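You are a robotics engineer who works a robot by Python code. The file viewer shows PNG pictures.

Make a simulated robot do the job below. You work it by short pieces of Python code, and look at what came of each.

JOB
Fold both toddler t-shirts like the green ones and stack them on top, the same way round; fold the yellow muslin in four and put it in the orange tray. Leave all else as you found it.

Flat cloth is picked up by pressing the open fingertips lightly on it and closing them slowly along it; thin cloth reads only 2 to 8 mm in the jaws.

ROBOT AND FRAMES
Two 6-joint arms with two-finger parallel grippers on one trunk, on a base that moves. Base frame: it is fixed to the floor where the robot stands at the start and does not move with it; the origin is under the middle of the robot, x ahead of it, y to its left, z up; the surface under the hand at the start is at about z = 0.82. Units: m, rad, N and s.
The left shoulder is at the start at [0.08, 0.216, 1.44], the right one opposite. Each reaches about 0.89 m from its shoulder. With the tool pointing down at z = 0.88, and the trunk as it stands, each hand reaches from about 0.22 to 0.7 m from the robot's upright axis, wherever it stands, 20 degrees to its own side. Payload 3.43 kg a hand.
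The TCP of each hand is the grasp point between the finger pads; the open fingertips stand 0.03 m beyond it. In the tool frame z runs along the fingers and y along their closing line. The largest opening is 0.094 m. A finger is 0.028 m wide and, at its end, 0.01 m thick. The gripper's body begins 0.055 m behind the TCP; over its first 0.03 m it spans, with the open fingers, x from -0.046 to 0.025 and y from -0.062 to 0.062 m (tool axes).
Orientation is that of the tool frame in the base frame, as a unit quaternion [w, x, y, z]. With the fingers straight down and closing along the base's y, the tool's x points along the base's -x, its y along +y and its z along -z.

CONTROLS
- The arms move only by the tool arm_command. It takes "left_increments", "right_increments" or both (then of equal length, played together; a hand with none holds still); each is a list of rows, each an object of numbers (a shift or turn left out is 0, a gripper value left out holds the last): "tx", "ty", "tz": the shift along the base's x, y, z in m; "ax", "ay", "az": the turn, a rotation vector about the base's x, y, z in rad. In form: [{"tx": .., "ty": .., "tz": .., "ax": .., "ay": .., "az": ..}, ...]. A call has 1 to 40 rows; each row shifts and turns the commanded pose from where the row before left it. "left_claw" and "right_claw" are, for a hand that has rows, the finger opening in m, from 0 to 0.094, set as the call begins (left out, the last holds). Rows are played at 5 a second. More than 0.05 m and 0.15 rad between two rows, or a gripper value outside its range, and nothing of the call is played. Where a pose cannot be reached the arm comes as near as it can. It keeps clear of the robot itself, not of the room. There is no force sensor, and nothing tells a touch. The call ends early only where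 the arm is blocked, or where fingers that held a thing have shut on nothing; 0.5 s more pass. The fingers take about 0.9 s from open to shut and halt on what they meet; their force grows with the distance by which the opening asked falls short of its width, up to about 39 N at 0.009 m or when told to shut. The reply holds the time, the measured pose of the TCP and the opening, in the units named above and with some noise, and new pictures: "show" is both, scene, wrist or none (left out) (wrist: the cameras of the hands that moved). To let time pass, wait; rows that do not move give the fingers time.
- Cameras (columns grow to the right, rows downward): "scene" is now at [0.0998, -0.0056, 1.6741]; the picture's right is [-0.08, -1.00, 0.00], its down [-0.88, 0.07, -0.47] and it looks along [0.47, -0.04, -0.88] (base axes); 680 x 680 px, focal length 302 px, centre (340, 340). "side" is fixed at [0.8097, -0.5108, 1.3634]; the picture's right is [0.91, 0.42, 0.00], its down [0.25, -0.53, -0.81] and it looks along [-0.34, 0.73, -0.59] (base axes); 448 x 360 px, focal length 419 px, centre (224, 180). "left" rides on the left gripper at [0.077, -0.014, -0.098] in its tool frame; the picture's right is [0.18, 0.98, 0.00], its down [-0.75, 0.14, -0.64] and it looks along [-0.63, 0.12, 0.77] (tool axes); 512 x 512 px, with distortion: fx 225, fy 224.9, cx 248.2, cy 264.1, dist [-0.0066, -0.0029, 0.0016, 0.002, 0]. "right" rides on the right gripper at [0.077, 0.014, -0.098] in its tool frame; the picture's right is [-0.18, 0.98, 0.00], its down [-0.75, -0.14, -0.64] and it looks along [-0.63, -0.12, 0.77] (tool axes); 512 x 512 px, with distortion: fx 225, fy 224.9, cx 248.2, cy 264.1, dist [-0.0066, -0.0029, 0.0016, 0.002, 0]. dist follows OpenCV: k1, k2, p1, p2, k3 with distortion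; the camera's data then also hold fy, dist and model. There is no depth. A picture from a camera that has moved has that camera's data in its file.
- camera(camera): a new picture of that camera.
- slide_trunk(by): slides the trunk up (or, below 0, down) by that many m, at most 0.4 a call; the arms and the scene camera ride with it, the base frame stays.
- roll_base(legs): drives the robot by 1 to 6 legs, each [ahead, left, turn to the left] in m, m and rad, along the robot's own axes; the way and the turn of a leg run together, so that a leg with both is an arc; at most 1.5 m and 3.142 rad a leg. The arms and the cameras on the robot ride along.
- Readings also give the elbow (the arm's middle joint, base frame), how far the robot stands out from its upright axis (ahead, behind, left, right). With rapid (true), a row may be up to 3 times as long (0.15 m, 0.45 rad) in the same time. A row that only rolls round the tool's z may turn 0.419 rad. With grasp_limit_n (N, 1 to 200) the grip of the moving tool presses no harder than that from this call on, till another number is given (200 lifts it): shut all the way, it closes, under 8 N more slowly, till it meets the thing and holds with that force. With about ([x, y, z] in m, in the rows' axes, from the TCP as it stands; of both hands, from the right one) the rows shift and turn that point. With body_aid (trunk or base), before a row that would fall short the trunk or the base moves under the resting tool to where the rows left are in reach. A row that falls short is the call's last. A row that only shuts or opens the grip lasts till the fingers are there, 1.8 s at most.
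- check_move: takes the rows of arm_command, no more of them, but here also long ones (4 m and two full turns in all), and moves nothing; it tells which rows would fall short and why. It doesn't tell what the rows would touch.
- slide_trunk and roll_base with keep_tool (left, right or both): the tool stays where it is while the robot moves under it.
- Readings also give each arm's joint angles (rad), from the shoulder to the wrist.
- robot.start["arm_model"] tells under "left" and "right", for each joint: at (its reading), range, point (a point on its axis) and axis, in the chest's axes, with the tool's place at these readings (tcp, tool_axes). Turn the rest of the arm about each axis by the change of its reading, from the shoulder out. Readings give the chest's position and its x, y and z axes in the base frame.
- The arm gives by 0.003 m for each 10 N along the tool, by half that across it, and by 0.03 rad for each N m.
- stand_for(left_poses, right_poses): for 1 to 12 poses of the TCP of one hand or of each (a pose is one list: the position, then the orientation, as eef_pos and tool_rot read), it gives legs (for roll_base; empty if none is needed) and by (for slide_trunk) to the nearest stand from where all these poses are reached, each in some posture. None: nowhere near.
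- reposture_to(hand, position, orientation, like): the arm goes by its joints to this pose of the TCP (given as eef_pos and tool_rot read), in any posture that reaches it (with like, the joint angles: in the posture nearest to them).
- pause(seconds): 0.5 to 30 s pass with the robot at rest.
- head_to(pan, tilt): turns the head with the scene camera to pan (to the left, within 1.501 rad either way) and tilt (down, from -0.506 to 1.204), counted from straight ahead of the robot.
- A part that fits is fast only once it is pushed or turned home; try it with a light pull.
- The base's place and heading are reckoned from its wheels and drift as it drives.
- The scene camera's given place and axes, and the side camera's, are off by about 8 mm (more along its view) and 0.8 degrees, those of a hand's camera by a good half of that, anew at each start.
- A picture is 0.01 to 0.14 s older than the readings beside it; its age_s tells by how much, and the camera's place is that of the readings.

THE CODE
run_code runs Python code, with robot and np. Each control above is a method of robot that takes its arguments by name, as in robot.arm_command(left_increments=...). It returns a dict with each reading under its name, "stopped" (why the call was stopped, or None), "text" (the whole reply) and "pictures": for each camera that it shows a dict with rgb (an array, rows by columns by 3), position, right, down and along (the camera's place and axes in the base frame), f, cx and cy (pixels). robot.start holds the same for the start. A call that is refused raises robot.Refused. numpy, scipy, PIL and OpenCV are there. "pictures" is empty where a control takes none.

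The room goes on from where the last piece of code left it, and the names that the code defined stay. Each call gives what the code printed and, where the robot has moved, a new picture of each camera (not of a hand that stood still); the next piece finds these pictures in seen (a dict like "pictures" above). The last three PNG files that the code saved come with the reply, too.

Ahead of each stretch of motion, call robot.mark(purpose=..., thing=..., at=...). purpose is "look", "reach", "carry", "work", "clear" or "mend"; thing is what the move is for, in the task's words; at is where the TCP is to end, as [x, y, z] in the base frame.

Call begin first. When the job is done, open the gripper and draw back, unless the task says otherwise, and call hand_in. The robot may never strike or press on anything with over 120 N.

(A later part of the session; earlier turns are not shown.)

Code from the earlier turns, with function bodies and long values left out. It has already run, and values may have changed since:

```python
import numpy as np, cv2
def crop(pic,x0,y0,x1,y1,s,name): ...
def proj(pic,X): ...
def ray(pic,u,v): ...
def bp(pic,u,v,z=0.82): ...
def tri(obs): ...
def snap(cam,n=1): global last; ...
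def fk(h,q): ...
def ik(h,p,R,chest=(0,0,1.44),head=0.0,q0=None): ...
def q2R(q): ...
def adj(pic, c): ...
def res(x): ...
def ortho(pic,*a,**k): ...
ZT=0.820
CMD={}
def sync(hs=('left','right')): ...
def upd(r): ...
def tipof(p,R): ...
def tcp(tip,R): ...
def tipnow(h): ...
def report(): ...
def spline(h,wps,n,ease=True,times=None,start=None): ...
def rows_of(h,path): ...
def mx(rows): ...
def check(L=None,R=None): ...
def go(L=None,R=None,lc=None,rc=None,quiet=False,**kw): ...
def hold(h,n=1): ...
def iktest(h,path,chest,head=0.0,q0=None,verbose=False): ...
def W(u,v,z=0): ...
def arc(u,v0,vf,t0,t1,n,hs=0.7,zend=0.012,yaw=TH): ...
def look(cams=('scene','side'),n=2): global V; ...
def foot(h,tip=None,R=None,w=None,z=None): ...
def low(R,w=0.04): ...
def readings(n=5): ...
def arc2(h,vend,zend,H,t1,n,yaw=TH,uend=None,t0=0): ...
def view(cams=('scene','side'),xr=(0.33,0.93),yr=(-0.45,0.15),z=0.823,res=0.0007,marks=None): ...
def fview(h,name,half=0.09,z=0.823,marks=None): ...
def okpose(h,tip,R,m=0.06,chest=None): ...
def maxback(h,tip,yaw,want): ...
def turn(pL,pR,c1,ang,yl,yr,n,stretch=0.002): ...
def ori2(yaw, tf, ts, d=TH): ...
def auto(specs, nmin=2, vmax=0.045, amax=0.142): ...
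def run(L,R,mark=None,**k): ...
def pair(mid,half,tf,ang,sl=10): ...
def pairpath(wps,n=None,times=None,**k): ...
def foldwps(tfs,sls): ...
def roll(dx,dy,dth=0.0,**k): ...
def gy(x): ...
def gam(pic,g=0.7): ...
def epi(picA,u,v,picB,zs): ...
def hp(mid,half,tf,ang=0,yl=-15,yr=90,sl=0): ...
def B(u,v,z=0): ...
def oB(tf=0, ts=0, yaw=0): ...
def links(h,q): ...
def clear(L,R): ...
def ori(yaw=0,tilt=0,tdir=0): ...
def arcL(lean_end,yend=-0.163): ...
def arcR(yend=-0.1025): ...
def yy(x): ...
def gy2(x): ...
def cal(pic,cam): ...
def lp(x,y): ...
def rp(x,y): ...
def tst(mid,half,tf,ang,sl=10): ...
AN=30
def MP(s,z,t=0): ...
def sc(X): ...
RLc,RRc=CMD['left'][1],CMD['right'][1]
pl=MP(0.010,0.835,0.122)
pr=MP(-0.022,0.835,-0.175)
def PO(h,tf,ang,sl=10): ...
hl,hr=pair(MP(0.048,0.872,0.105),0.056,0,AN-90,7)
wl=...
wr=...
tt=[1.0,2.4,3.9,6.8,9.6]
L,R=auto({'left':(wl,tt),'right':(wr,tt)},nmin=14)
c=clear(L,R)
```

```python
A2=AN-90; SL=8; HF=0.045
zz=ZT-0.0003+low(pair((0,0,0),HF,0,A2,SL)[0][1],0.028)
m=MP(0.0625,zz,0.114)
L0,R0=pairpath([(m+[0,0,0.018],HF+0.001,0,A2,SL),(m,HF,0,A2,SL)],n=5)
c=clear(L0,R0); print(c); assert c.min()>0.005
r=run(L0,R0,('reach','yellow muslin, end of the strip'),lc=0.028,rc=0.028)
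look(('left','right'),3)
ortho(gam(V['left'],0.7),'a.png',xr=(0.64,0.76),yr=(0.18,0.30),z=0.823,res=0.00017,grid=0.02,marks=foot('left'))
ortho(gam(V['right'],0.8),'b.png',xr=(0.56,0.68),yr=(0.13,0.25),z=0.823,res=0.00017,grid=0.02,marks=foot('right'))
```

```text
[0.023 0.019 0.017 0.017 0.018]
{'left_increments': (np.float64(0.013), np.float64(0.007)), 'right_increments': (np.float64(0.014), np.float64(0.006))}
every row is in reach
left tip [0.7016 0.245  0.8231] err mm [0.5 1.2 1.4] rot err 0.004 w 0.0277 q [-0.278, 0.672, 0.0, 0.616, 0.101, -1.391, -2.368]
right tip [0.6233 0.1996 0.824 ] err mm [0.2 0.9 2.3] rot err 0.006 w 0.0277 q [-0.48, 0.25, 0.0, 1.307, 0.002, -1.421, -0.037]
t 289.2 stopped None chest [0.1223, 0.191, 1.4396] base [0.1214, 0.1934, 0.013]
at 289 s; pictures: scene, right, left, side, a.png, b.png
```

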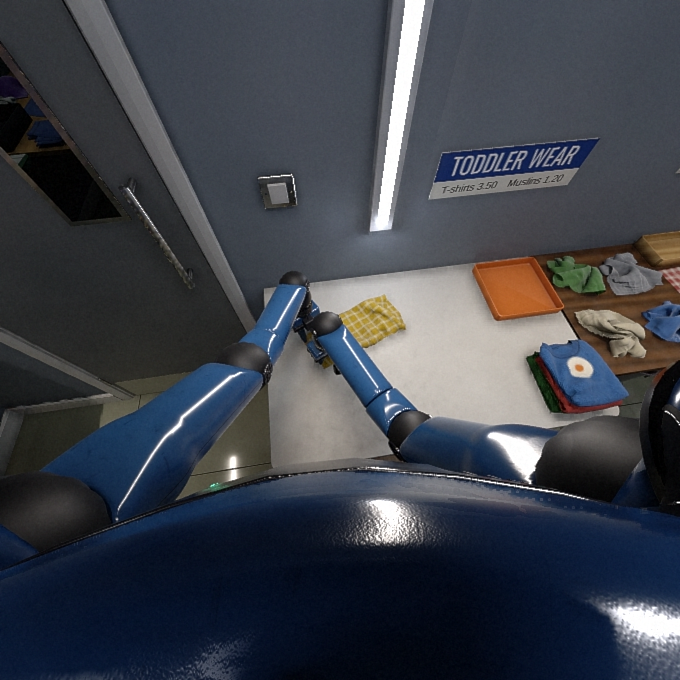

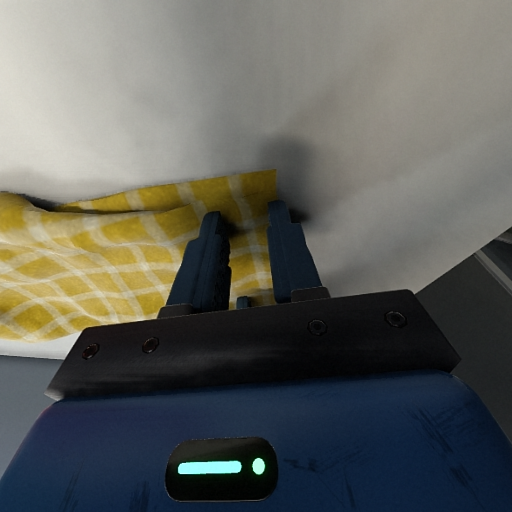

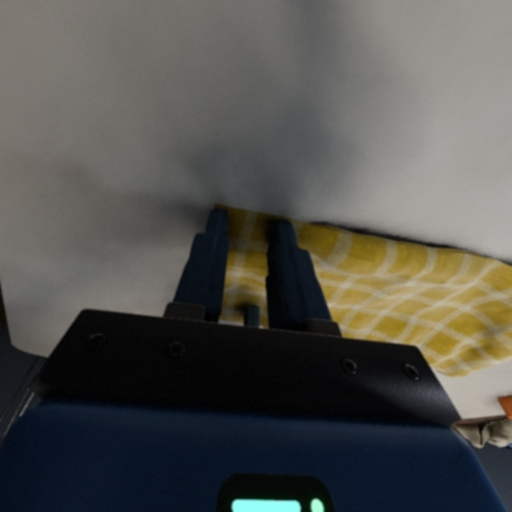

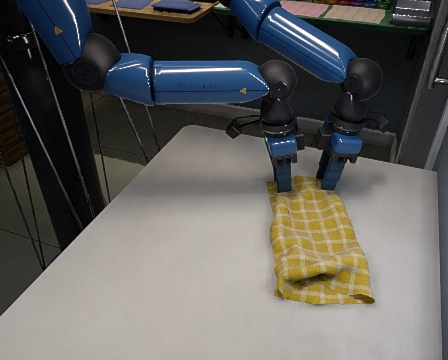

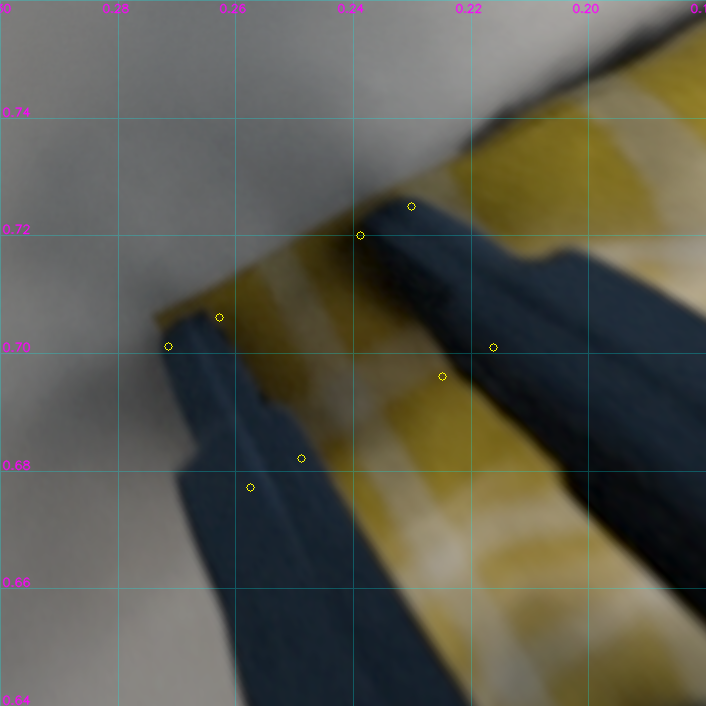

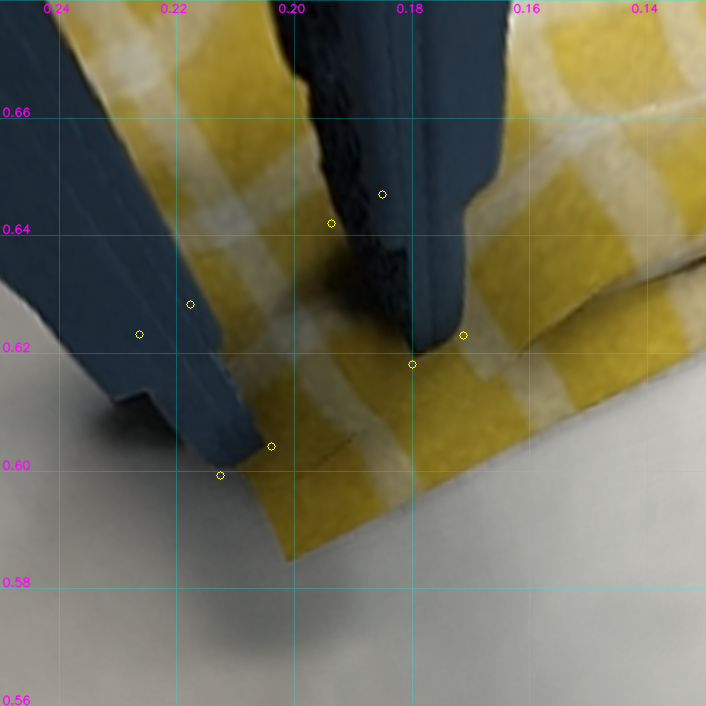

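```python
m1=MP(0.0625,zz,0.105)
L1,R1=pairpath([(m1,HF,0,A2,SL)],n=5,ease=False)
r=run(L1,R1,None,lc=0.0,rc=0.0)
look(('left','right'),3)
crop(gam(V['left'],0.65),170,150,370,330,4.5,'a.png')
crop(gam(V['right'],0.8),140,140,340,320,4.5,'b.png')
```

```text
{'left_increments': (np.float64(0.002), np.float64(0.0)), 'right_increments': (np.float64(0.002), np.float64(0.0))}
every row is in reach
left tip [0.7062 0.2366 0.823 ] err mm [0.5 0.8 1.3] rot err 0.006 w 0.0023 q [-0.29, 0.71, 0.0, 0.545, 0.106, -1.349, -2.365]
right tip [0.6273 0.1925 0.8243] err mm [-0.4  1.5  2.6] rot err 0.004 w 0.0019 q [-0.461, 0.246, 0.0, 1.312, 0.007, -1.417, -0.056]
t 290.6 stopped None chest [0.1221, 0.1913, 1.4395] base [0.1214, 0.1935, 0.013]
at 291 s; pictures: scene, right, left, side, a.png, b.png
```

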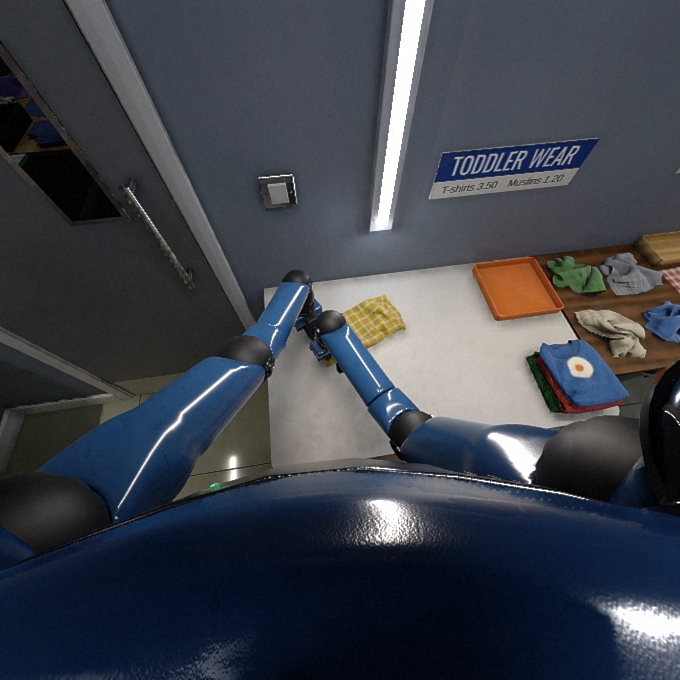

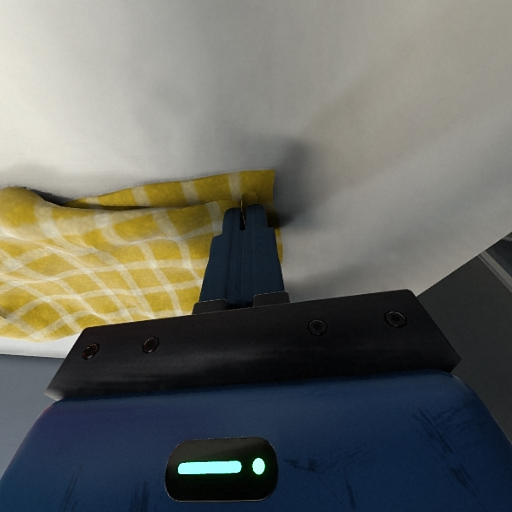

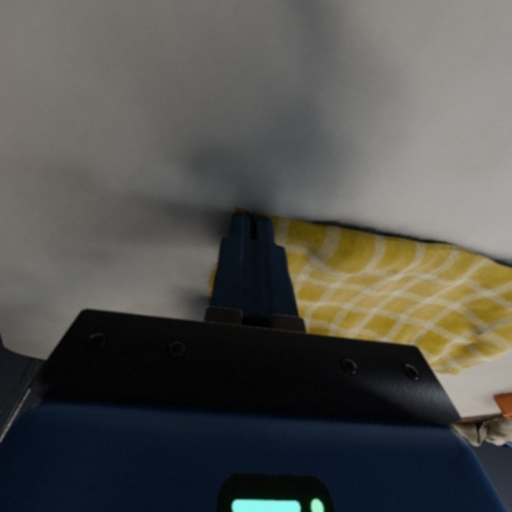

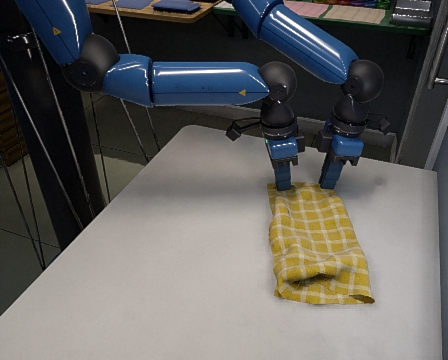

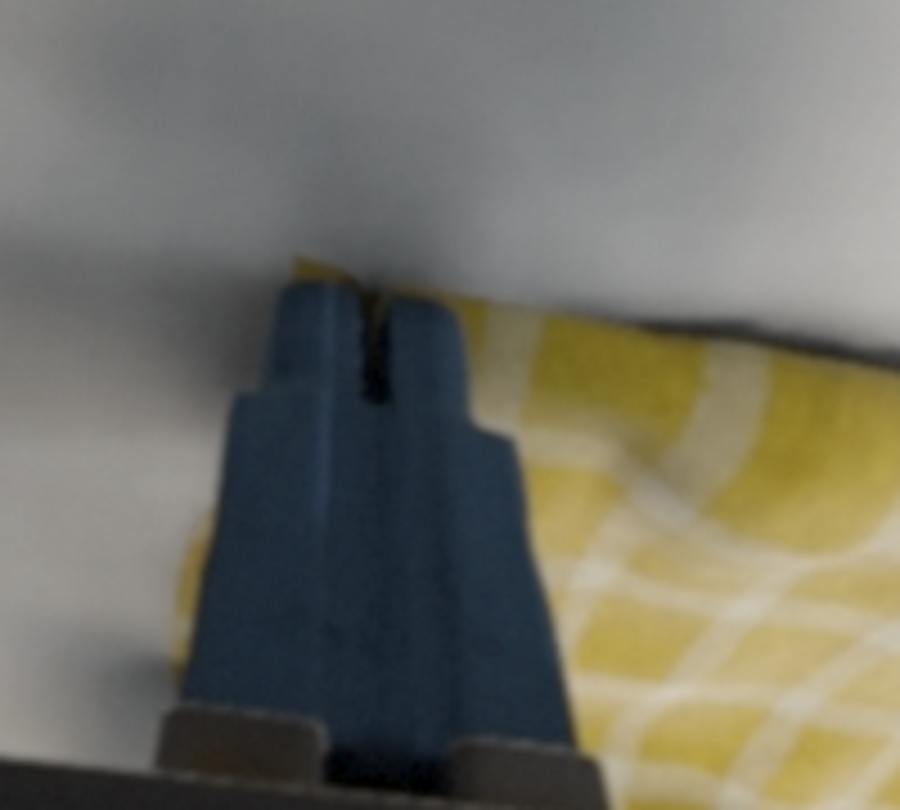

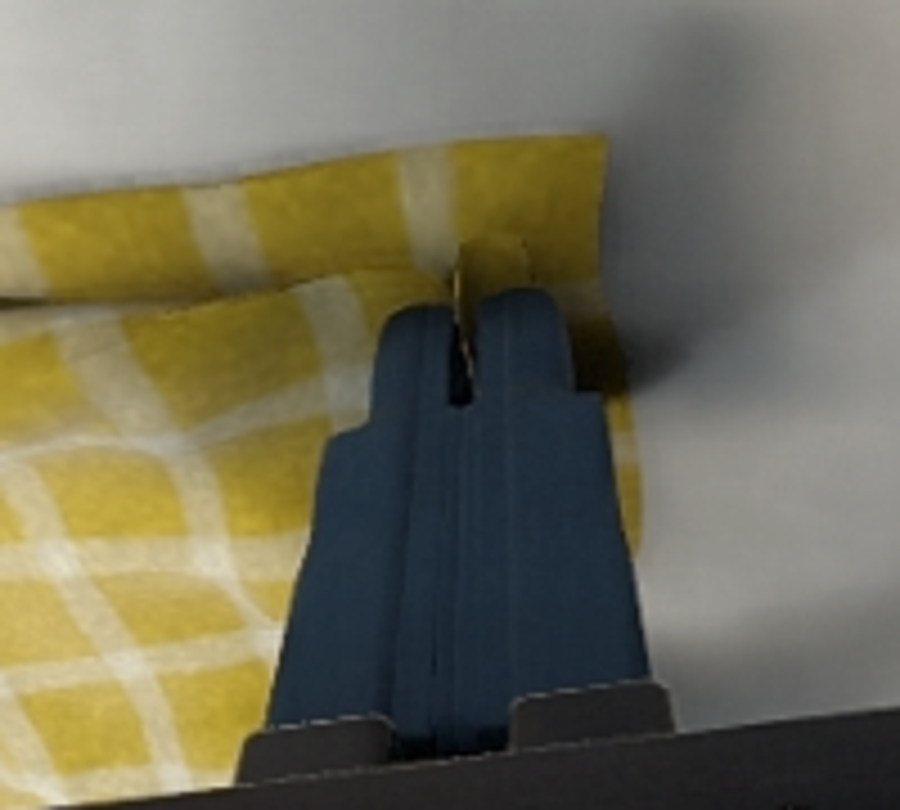

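```python
for uv in [(274.9,170),(273.5,203),(229,174),(257,193),(184,182)]:
    print(uv,sc(bp(V['right'],*uv,0.822)))
print(sc(tipnow('right')))
```

```text
(274.9, 170) [-0.014  0.127  0.822]
(273.5, 203) [0.006 0.124 0.822]
(229, 174) [-0.016  0.102  0.822]
(257, 193) [-0.002  0.115  0.822]
(184, 182) [-0.017  0.077  0.822]
[0.018 0.105 0.822]
at 291 s; pictures: none, as the robot has not moved
```

```python
Rr=pair((0,0,0),HF,0,A2,6)[1][1]; zr=ZT-0.0006+low(Rr,0.028)
wr=[(MP(0.0175,0.825,0.107),CMD['right'][1]),(MP(0.015,0.833,0.107),CMD['right'][1]),(MP(0.003,0.833,0.1045),Rr),(MP(0.002,zr,0.1035),Rr)]
R=spline('right',wr,7,times=[2.5,4,5.3,7],ease=False)
c=clear(None,R); print(c); assert c.min()>0.005
r=run(None,R,('mend','yellow muslin, take both layers'),rc=0.028)
look(('right',),3)
crop(gam(V['right'],0.8),140,140,340,320,4.5,'a.png')
```

```text
[0.019 0.018 0.018 0.018 0.022 0.024 0.027]
{'right_increments': (np.float64(0.01), np.float64(0.027))}
every row is in reach
left tip [0.7064 0.2364 0.823 ] err mm [0.7 0.6 1.3] rot err 0.006 w 0.0023 q [-0.29, 0.71, 0.0, 0.546, 0.106, -1.351, -2.365]
right tip [0.615  0.1832 0.8228] err mm [-0.1  1.2  1.9] rot err 0.003 w 0.0277 q [-0.456, 0.227, 0.0, 1.34, 0.003, -1.461, -0.059]
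t 292.4 stopped None chest [0.1225, 0.1912, 1.4396] base [0.1215, 0.1934, 0.013]
at 292 s; pictures: scene, right, side, a.png
```

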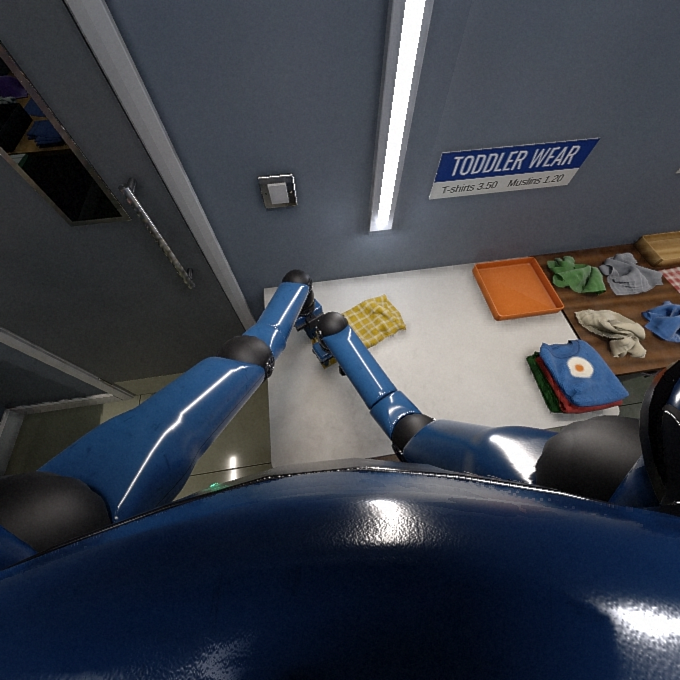

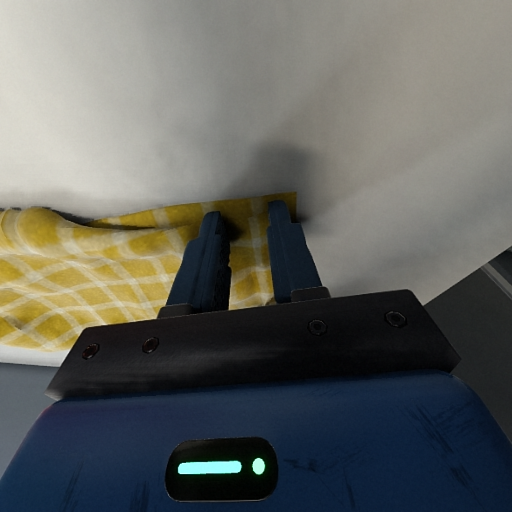

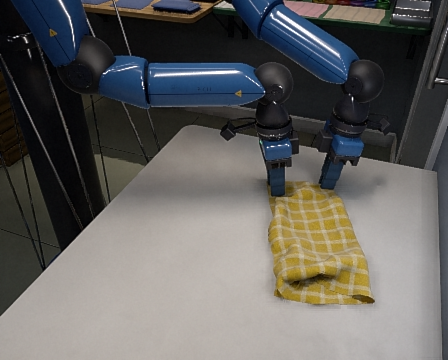

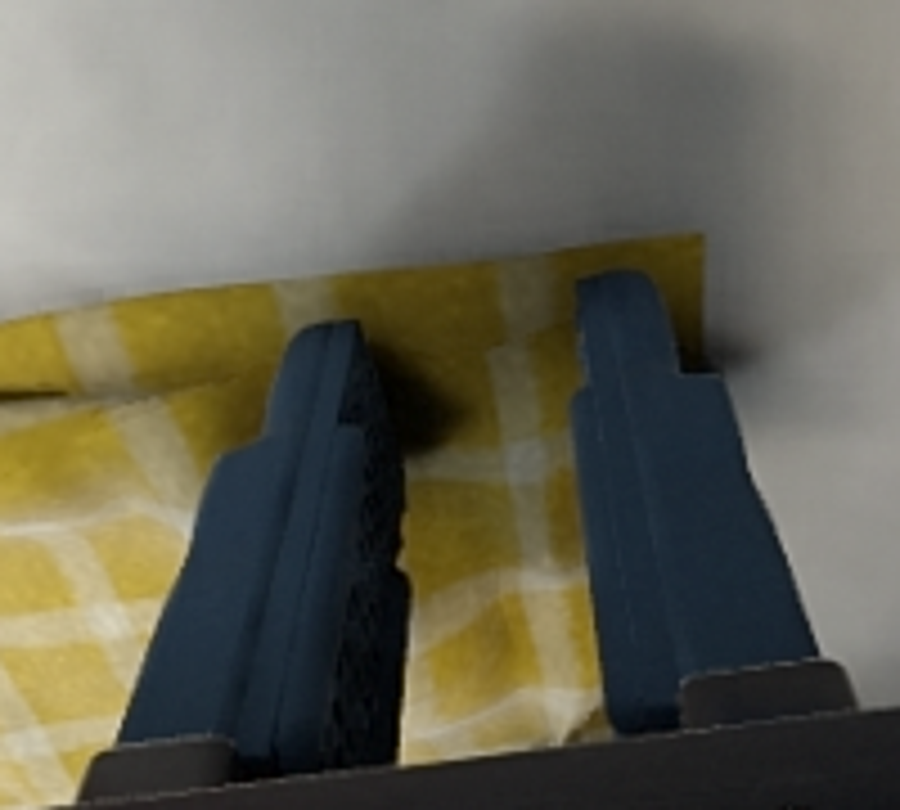

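```python
R=spline('right',[(MP(0.002,zr,0.0975),Rr)],5,ease=False)
r=run(None,R,None,rc=0.0)
look(('right',),3)
crop(gam(V['right'],0.8),140,140,340,320,4.5,'a.png')
```

```text
{'right_increments': (np.float64(0.001), np.float64(0.0))}
every row is in reach
left tip [0.7064 0.2364 0.823 ] err mm [0.7 0.6 1.3] rot err 0.006 w 0.0023 q [-0.29, 0.71, 0.0, 0.546, 0.108, -1.351, -2.365]
right tip [0.6174 0.1779 0.8232] err mm [-0.8  1.   2.3] rot err 0.008 w 0.0023 q [-0.44, 0.222, 0.0, 1.347, 0.01, -1.457, -0.079]
t 293.7 stopped None chest [0.1224, 0.1913, 1.4395] base [0.1214, 0.1935, 0.013]
at 294 s; pictures: scene, right, side, a.png
```

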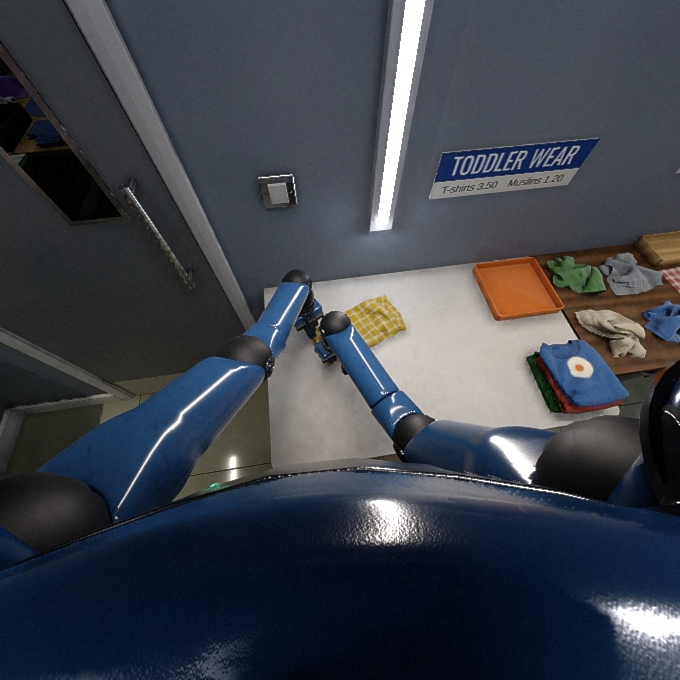

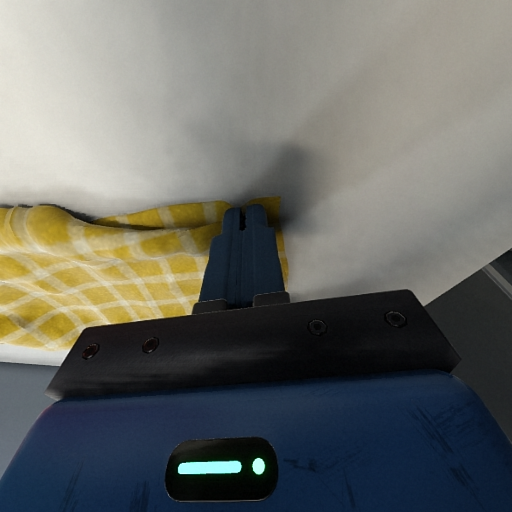

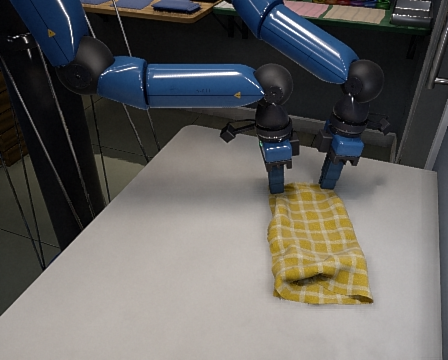

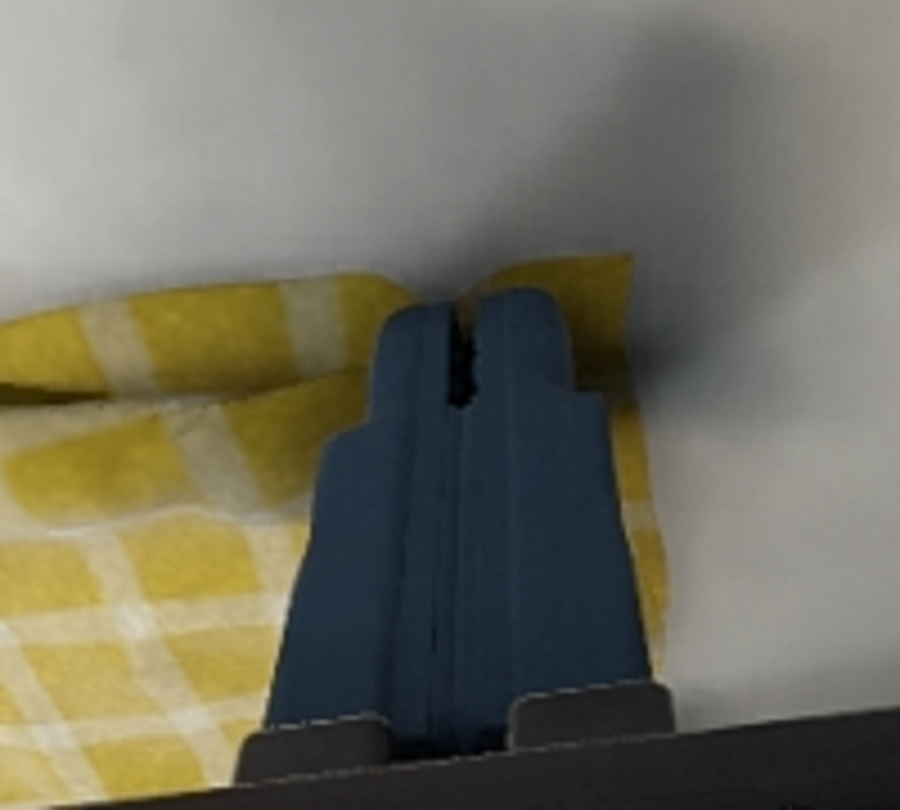

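```python
HF=0.053
def pair2(mid,tf,ang,sl=9,dz=0.0,df=0.0,half=None):
    (a,Ra),(b,Rb)=pair(mid,HF if half is None else half,tf,ang,sl)
    f=np.array([np.cos(np.radians(ang)),np.sin(np.radians(ang)),0])
    o=np.array([0,0,dz])+df*f
    return (a+o,Ra),(b-o,Rb)
def path2(ws,n=None,times=None,nmin=2):
    ps=[pair2(*w) for w in ws]
    if n: return spline('left',[p[0] for p in ps],n,times=times),spline('right',[p[1] for p in ps],n,times=times)
    return auto({'left':([p[0] for p in ps],times),'right':([p[1] for p in ps],times)},nmin=nmin)
ws=[(MP(0.055,0.87,0.092),4,-60,8,0.001,-0.003),(MP(0.055,0.96,0.052),16,-53,9,0.003,-0.001),(MP(0.055,1.065,-0.005),32,-35,9,0.004,0),((0.725,0.12,1.14),43,-14,9,0.004,0),((0.71,0.165,1.18),48,3,9,0.004,0)]
L,R=path2(ws,nmin=17)
c=clear(L,R); print(len(L),c); assert c.min()>0.005
r=run(L,R,('carry','yellow muslin'))
look(('scene','side','left','right'),2)
crop(gam(V['side'],0.9),230,0,430,220,4.3,'a.png')
```

```text
17 [0.029 0.03  0.032 0.036 0.042 0.049 0.058 0.06  0.06  0.057 0.054 0.054
 0.057 0.061 0.061 0.06  0.059]
{'left_increments': (np.float64(0.03), np.float64(0.127)), 'right_increments': (np.float64(0.032), np.float64(0.126))}
every row is in reach
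left tip [0.7079 0.219  1.1836] err mm [ 0.7  1.1 -0.4] rot err 0.004 w 0.0023 q [-0.457, 0.319, 0.0, 2.18, -0.213, -1.67, -1.257]
right tip [0.7132 0.1131 1.1765] err mm [0.4 1.  0.5] rot err 0.002 w 0.0023 q [-0.255, 0.264, 0.0, 2.239, 0.0, -1.653, -1.429]
t 297.7 stopped None chest [0.1237, 0.1909, 1.4395] base [0.1214, 0.1935, 0.013]
at 298 s; pictures: scene, right, left, side, a.png
```

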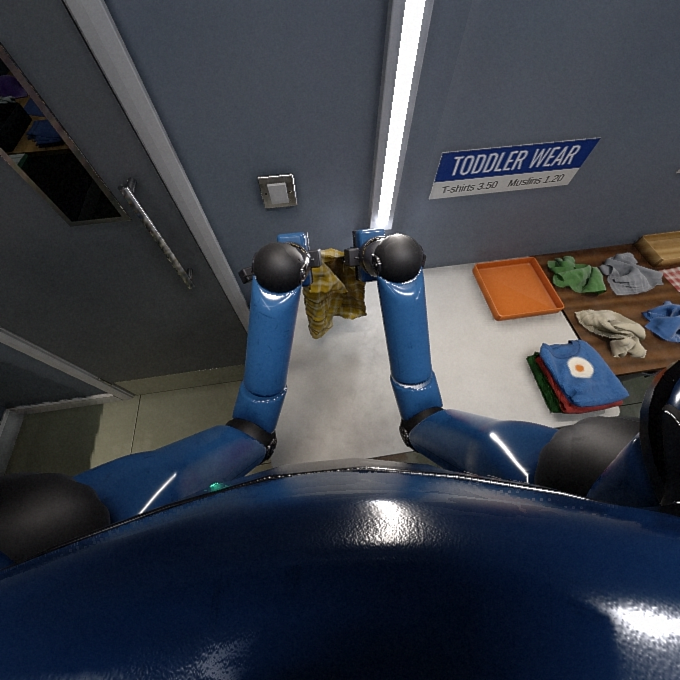

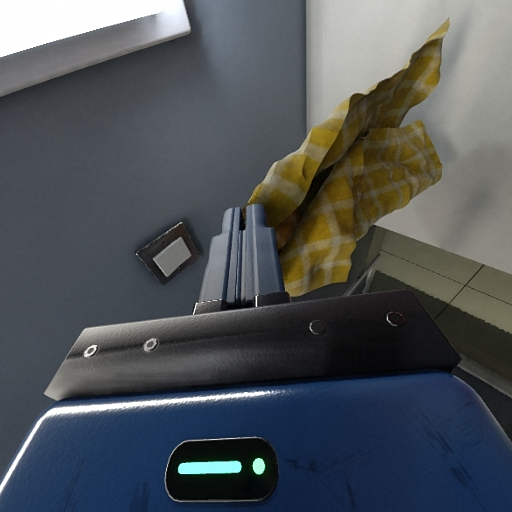

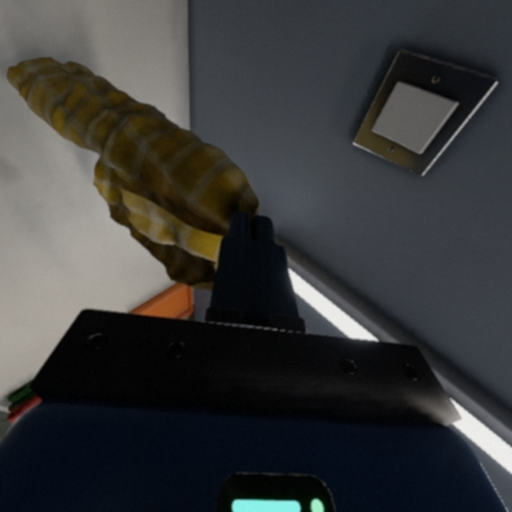

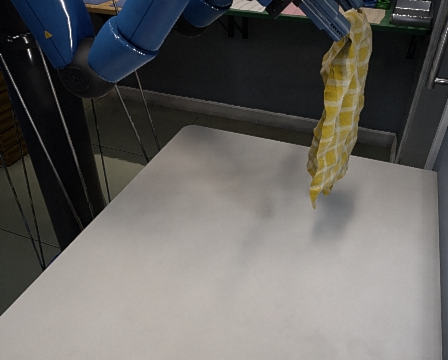

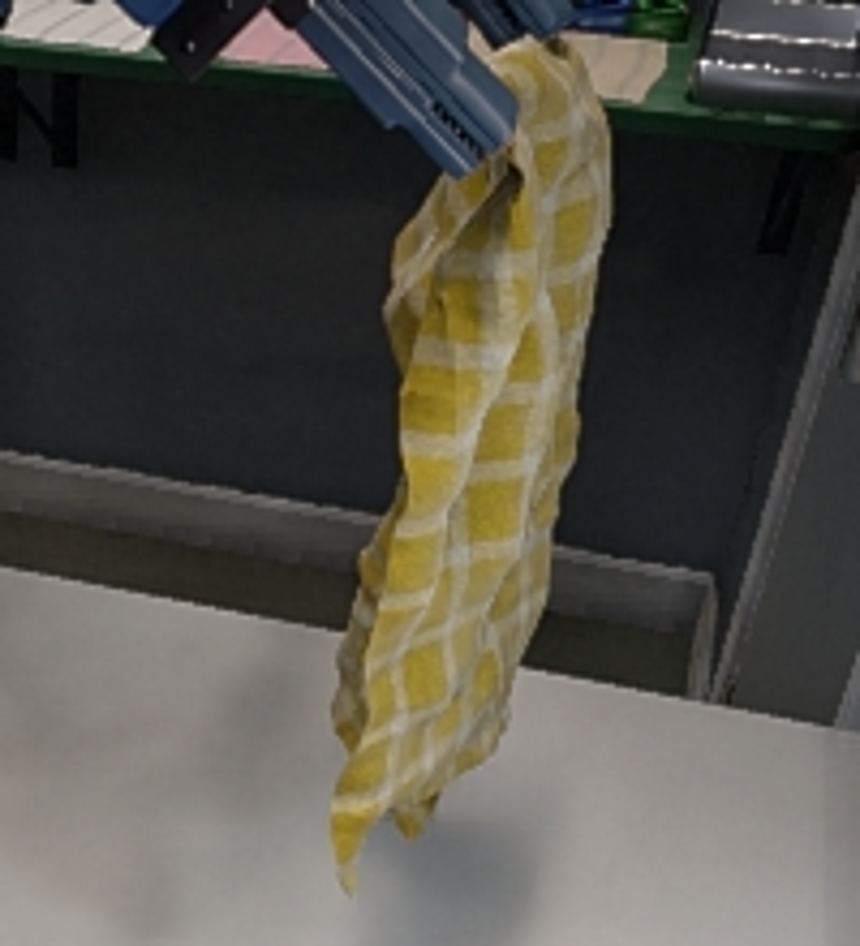

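```python
look(('scene','side','left','right'),6)
crop(gam(V['right'],0.65),220,0,480,310,3.1,'a.png')
crop(gam(V['scene'],0.75),285,230,385,350,8,'b.png')
crop(gam(V['left'],0.55),0,40,280,320,3.3,'c.png')
```

```text
at 300 s; pictures: a.png, b.png, c.png
```

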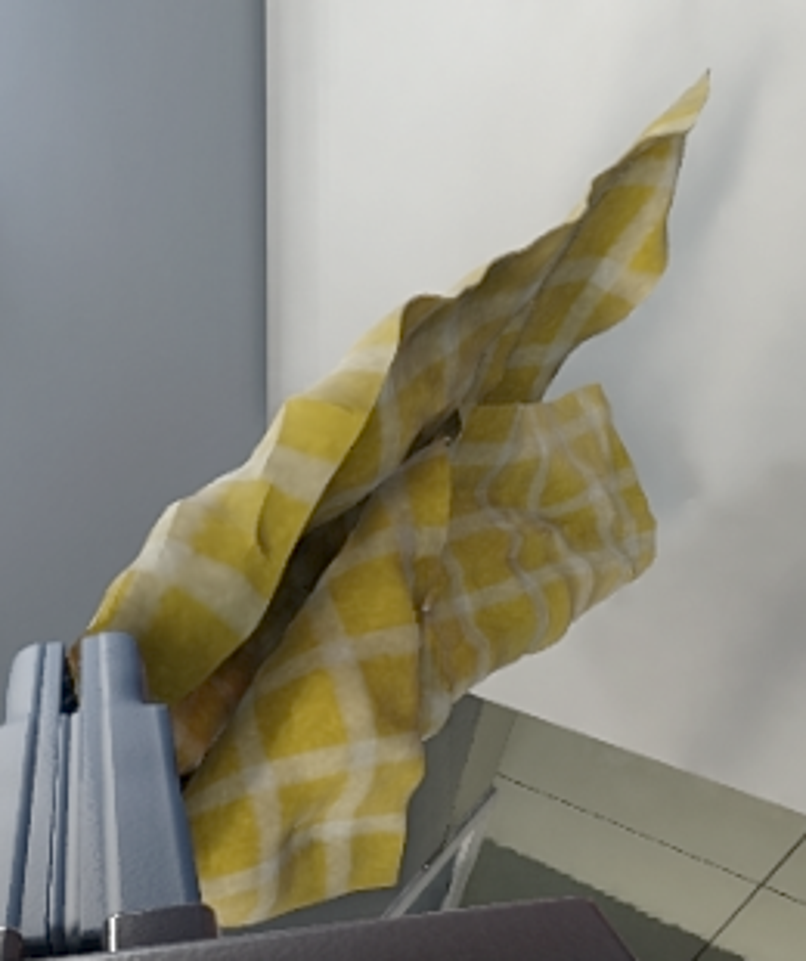

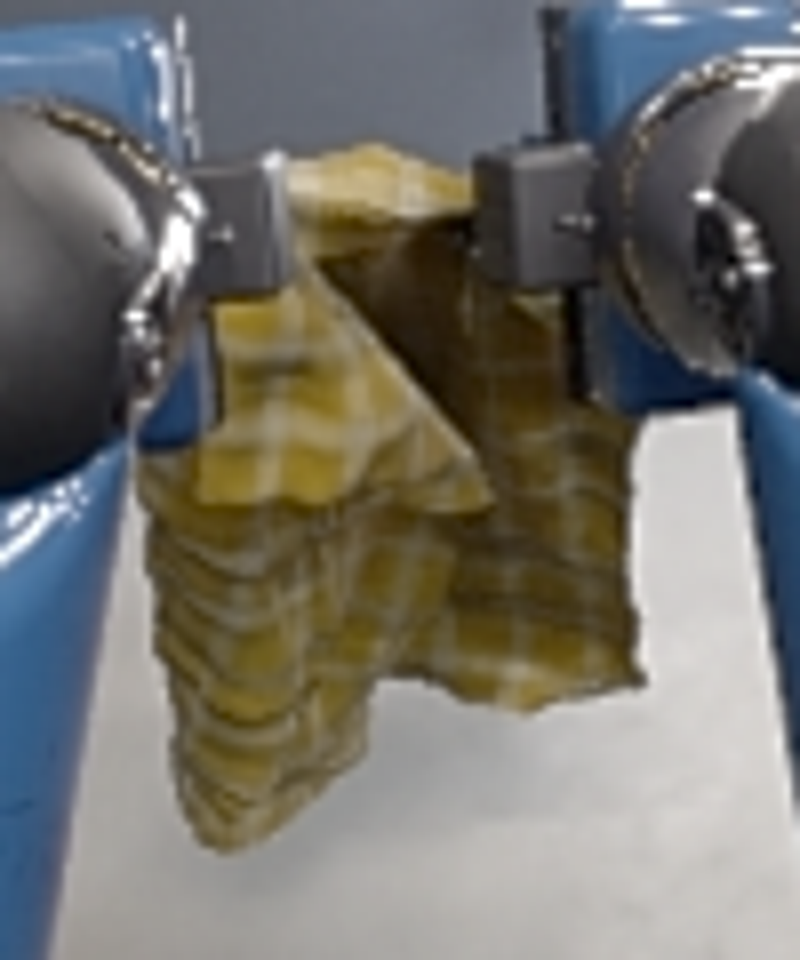

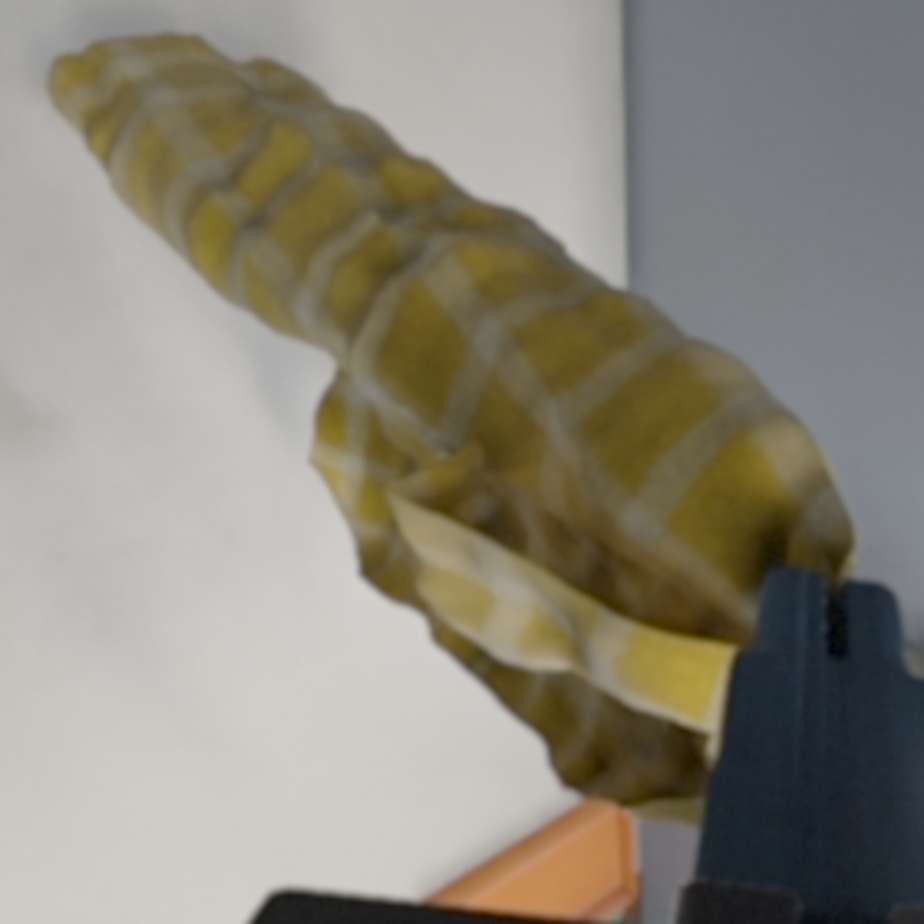

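```python
print('B corner',tri([(V['scene'],285+198/8,230+502/8),(V['right'],348,285.5),(V['left'],117.6,187)]))
print('B point',tri([(V['scene'],346.5,292.5),(V['right'],365.2,142),(V['left'],94,178)]))
print('T bottom corner',tri([(V['scene'],285+645/8,230+686/8),(V['right'],220+710/3.1,70/3.1),(V['side'],314.5,208)]))
print('B bottom corner',tri([(V['scene'],285+365/8,230+755/8),(V['right'],220+600/3.1,385/3.1)]))
print('B bottom bulge',tri([(V['scene'],285+225/8,230+852/8),(V['right'],220+655/3.1,550/3.1),(V['left'],50/3.3,40+72/3.3)]))
crop(gam(V['side'],0.8),290,0,390,215,4.4,'a.png')
print(tipnow('left'),tipnow('right'))
```

```text
B corner (array([0.66462716, 0.22026979, 1.10366043]), [0.0016694599556605289, 0.001589237493954114, 0.0008075020022621413])
B point (array([0.71710127, 0.13933373, 0.99035031]), [0.026054851504484985, 0.013074712036655316, 0.03709654189076371])
T bottom corner (array([0.72050952, 0.06404161, 0.89600215]), [0.0018461793581612592, 0.001684823336716993, 0.0022075076856662877])
B bottom corner (array([0.7293367 , 0.17278957, 0.84602219]), [0.0017811677314101843, 0.0017811677314104424])
B bottom bulge (array([0.67898479, 0.23288795, 0.85825181]), [0.0038111970312675004, 0.0006298784135974834, 0.0032945039091107986])
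[0.70722619 0.21792737 1.184     ] [0.71277381 0.11207263 1.176     ]
at 300 s; pictures: a.png
```

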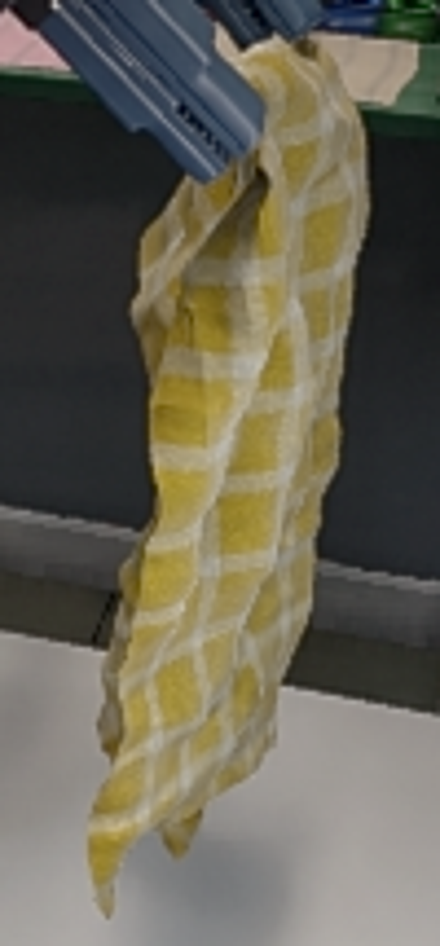

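```python
ws=[((0.60,0.10,1.172),48,8,9,0.004,0),((0.555,0.075,1.145),46,10,9,0.004,0),((0.58,0.082,1.105),43,11,9,0.004,0),((0.66,0.10,1.03),40,11,9,0.003,0.001),((0.75,0.118,0.935),35,11,9,0.002,0.002),((0.832,0.134,0.842),30,11,9,0,0.004)]
L,R=path2(ws,n=22,times=[2.4,3.8,4.9,7.0,9.3,11.8])
c=clear(L,R); print(len(L),c.min()); assert c.min()>0.005
r=run(L,R,('mend','yellow muslin, lay it back down'))
look(('scene','side','left','right'),2)
crop(gam(V['side'],0.9),200,100,448,340,3.8,'a.png')
ortho(V['scene'],'b.png',xr=(0.48,0.92),yr=(-0.12,0.34),z=0.825,res=0.0006)
```

```text
22 0.059
{'left_increments': (np.float64(0.038), np.float64(0.033)), 'right_increments': (np.float64(0.037), np.float64(0.033))}
left hand would fall short: row 8 (row 8: the arm would meet the robot's body; short by 0.008 m and 0.017 rad; another posture of the arm reaches the last pose; with body_aid the robot looks for a place from which the rows are in reach)
right hand would fall short: row 6, 7 (row 6: joint 3 at its end (1 is at the shoulder); short by 0.021 m and 0.017 rad; another posture of the arm reaches the last pose; with body_aid the robot looks for a place from which the rows are in reach)
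Traceback (most recent call last):
  File "code143", line 4, in <module>
    r=run(L,R,('mend','yellow muslin, lay it back down'))
  File "code37", line 10, in run
    if 'every row is in reach' not in c['text']: raise RuntimeError('not in reach')
                                                 ^^^^^^^^^^^^^^^^^^^^^^^^^^^^^^^^^^
RuntimeError: not in reach
at 300 s; pictures: scene, side
```

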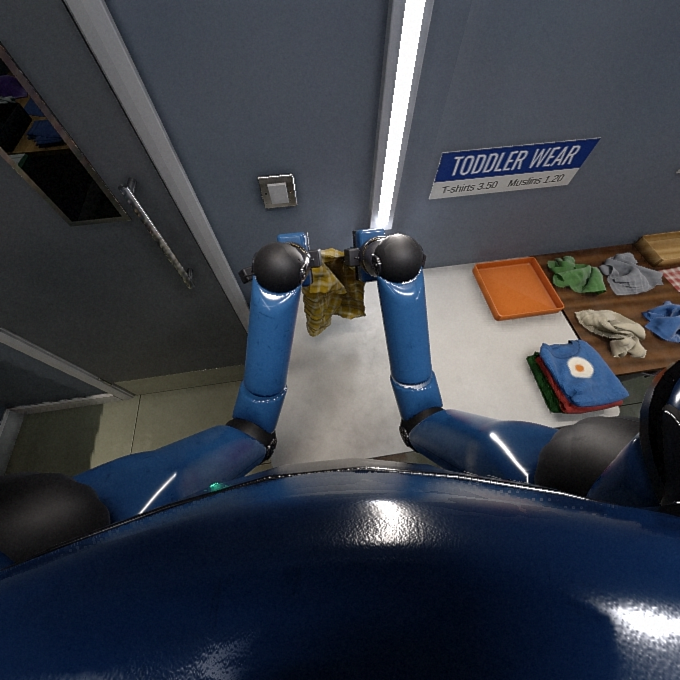

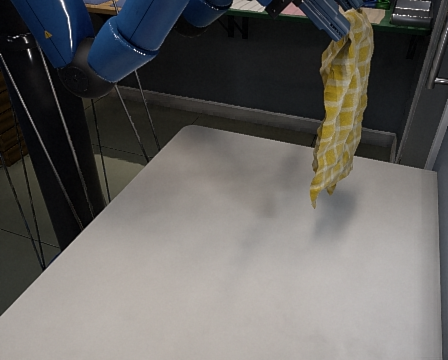

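```python
ws=[((0.635,0.115,1.17),47,8,9,0.004,0),((0.597,0.095,1.14),45,13,9,0.004,0),((0.618,0.103,1.103),42,17,9,0.004,0),((0.69,0.13,1.03),39,20,9,0.003,0.001),((0.775,0.163,0.935),34,20,9,0.002,0.002),((0.846,0.19,0.845),30,20,9,0,0.004)]
L,R=path2(ws,n=21,times=[2.0,3.3,4.4,6.5,8.8,11.2])
c=clear(L,R); print(len(L),c.min()); assert c.min()>0.005
r=run(L,R,('mend','yellow muslin, lay it back down'))
look(('scene','side','left','right'),2)
crop(gam(V['side'],0.9),200,100,448,340,3.8,'a.png')
ortho(V['scene'],'b.png',xr=(0.48,0.92),yr=(-0.12,0.34),z=0.825,res=0.0006)
```

```text
21 0.058
{'left_increments': (np.float64(0.038), np.float64(0.05)), 'right_increments': (np.float64(0.037), np.float64(0.05))}
right hand would fall short: row 21 (row 21: the arm is stretched; short by 0.005 m and 0.0 rad; the last pose is in reach with the trunk moved by -0.15 m; with body_aid the robot looks for a place from which the rows are in reach)
Traceback (most recent call last):
  File "code144", line 4, in <module>
    r=run(L,R,('mend','yellow muslin, lay it back down'))
  File "code37", line 10, in run
    if 'every row is in reach' not in c['text']: raise RuntimeError('not in reach')
                                                 ^^^^^^^^^^^^^^^^^^^^^^^^^^^^^^^^^^
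RuntimeError: not in reach
at 300 s; pictures: scene, side
```

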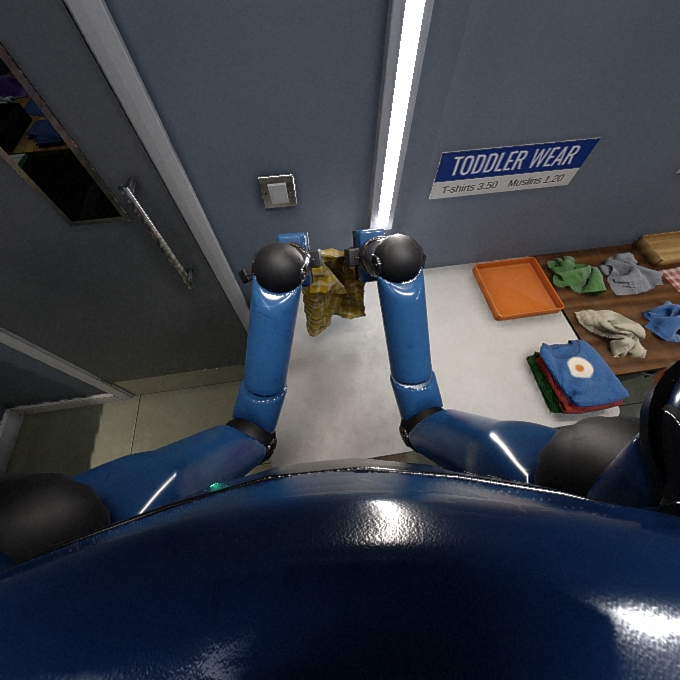

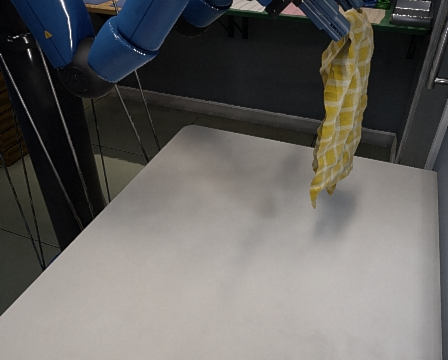

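```python
ws=[((0.635,0.115,1.17),47,8,9,0.004,0),((0.597,0.095,1.14),45,13,9,0.004,0),((0.618,0.103,1.103),42,17,9,0.004,0),((0.69,0.13,1.03),39,20,9,0.003,0.001),((0.765,0.158,0.952),37,20,9,0.002,0.002)]
L,R=path2(ws,n=16,times=[2.0,3.3,4.4,6.5,8.6])
c=clear(L,R); print(len(L),c.min()); assert c.min()>0.005
r=run(L,R,('mend','yellow muslin, lay it back down'))
look(('scene','side','left','right'),2)
crop(gam(V['side'],0.9),200,100,448,340,3.8,'a.png')
ortho(V['scene'],'b.png',xr=(0.48,0.92),yr=(-0.12,0.34),z=0.825,res=0.0006)
```

```text
16 0.059
{'left_increments': (np.float64(0.034), np.float64(0.053)), 'right_increments': (np.float64(0.034), np.float64(0.053))}
every row is in reach
left tip [0.7491 0.2092 0.9542] err mm [0.3 0.9 0.2] rot err 0.006 w 0.0023 q [-0.489, 0.286, 0.0, 1.517, -0.354, -1.241, -0.777]
right tip [0.781  0.1085 0.9509] err mm [-0.3  1.   0.9] rot err 0.006 w 0.0019 q [-0.101, 0.298, 0.0, 1.491, 0.316, -1.206, -1.892]
t 303.3 stopped None chest [0.1231, 0.1911, 1.4395] base [0.1215, 0.1935, 0.013]
at 303 s; pictures: scene, right, left, side, a.png, b.png
```

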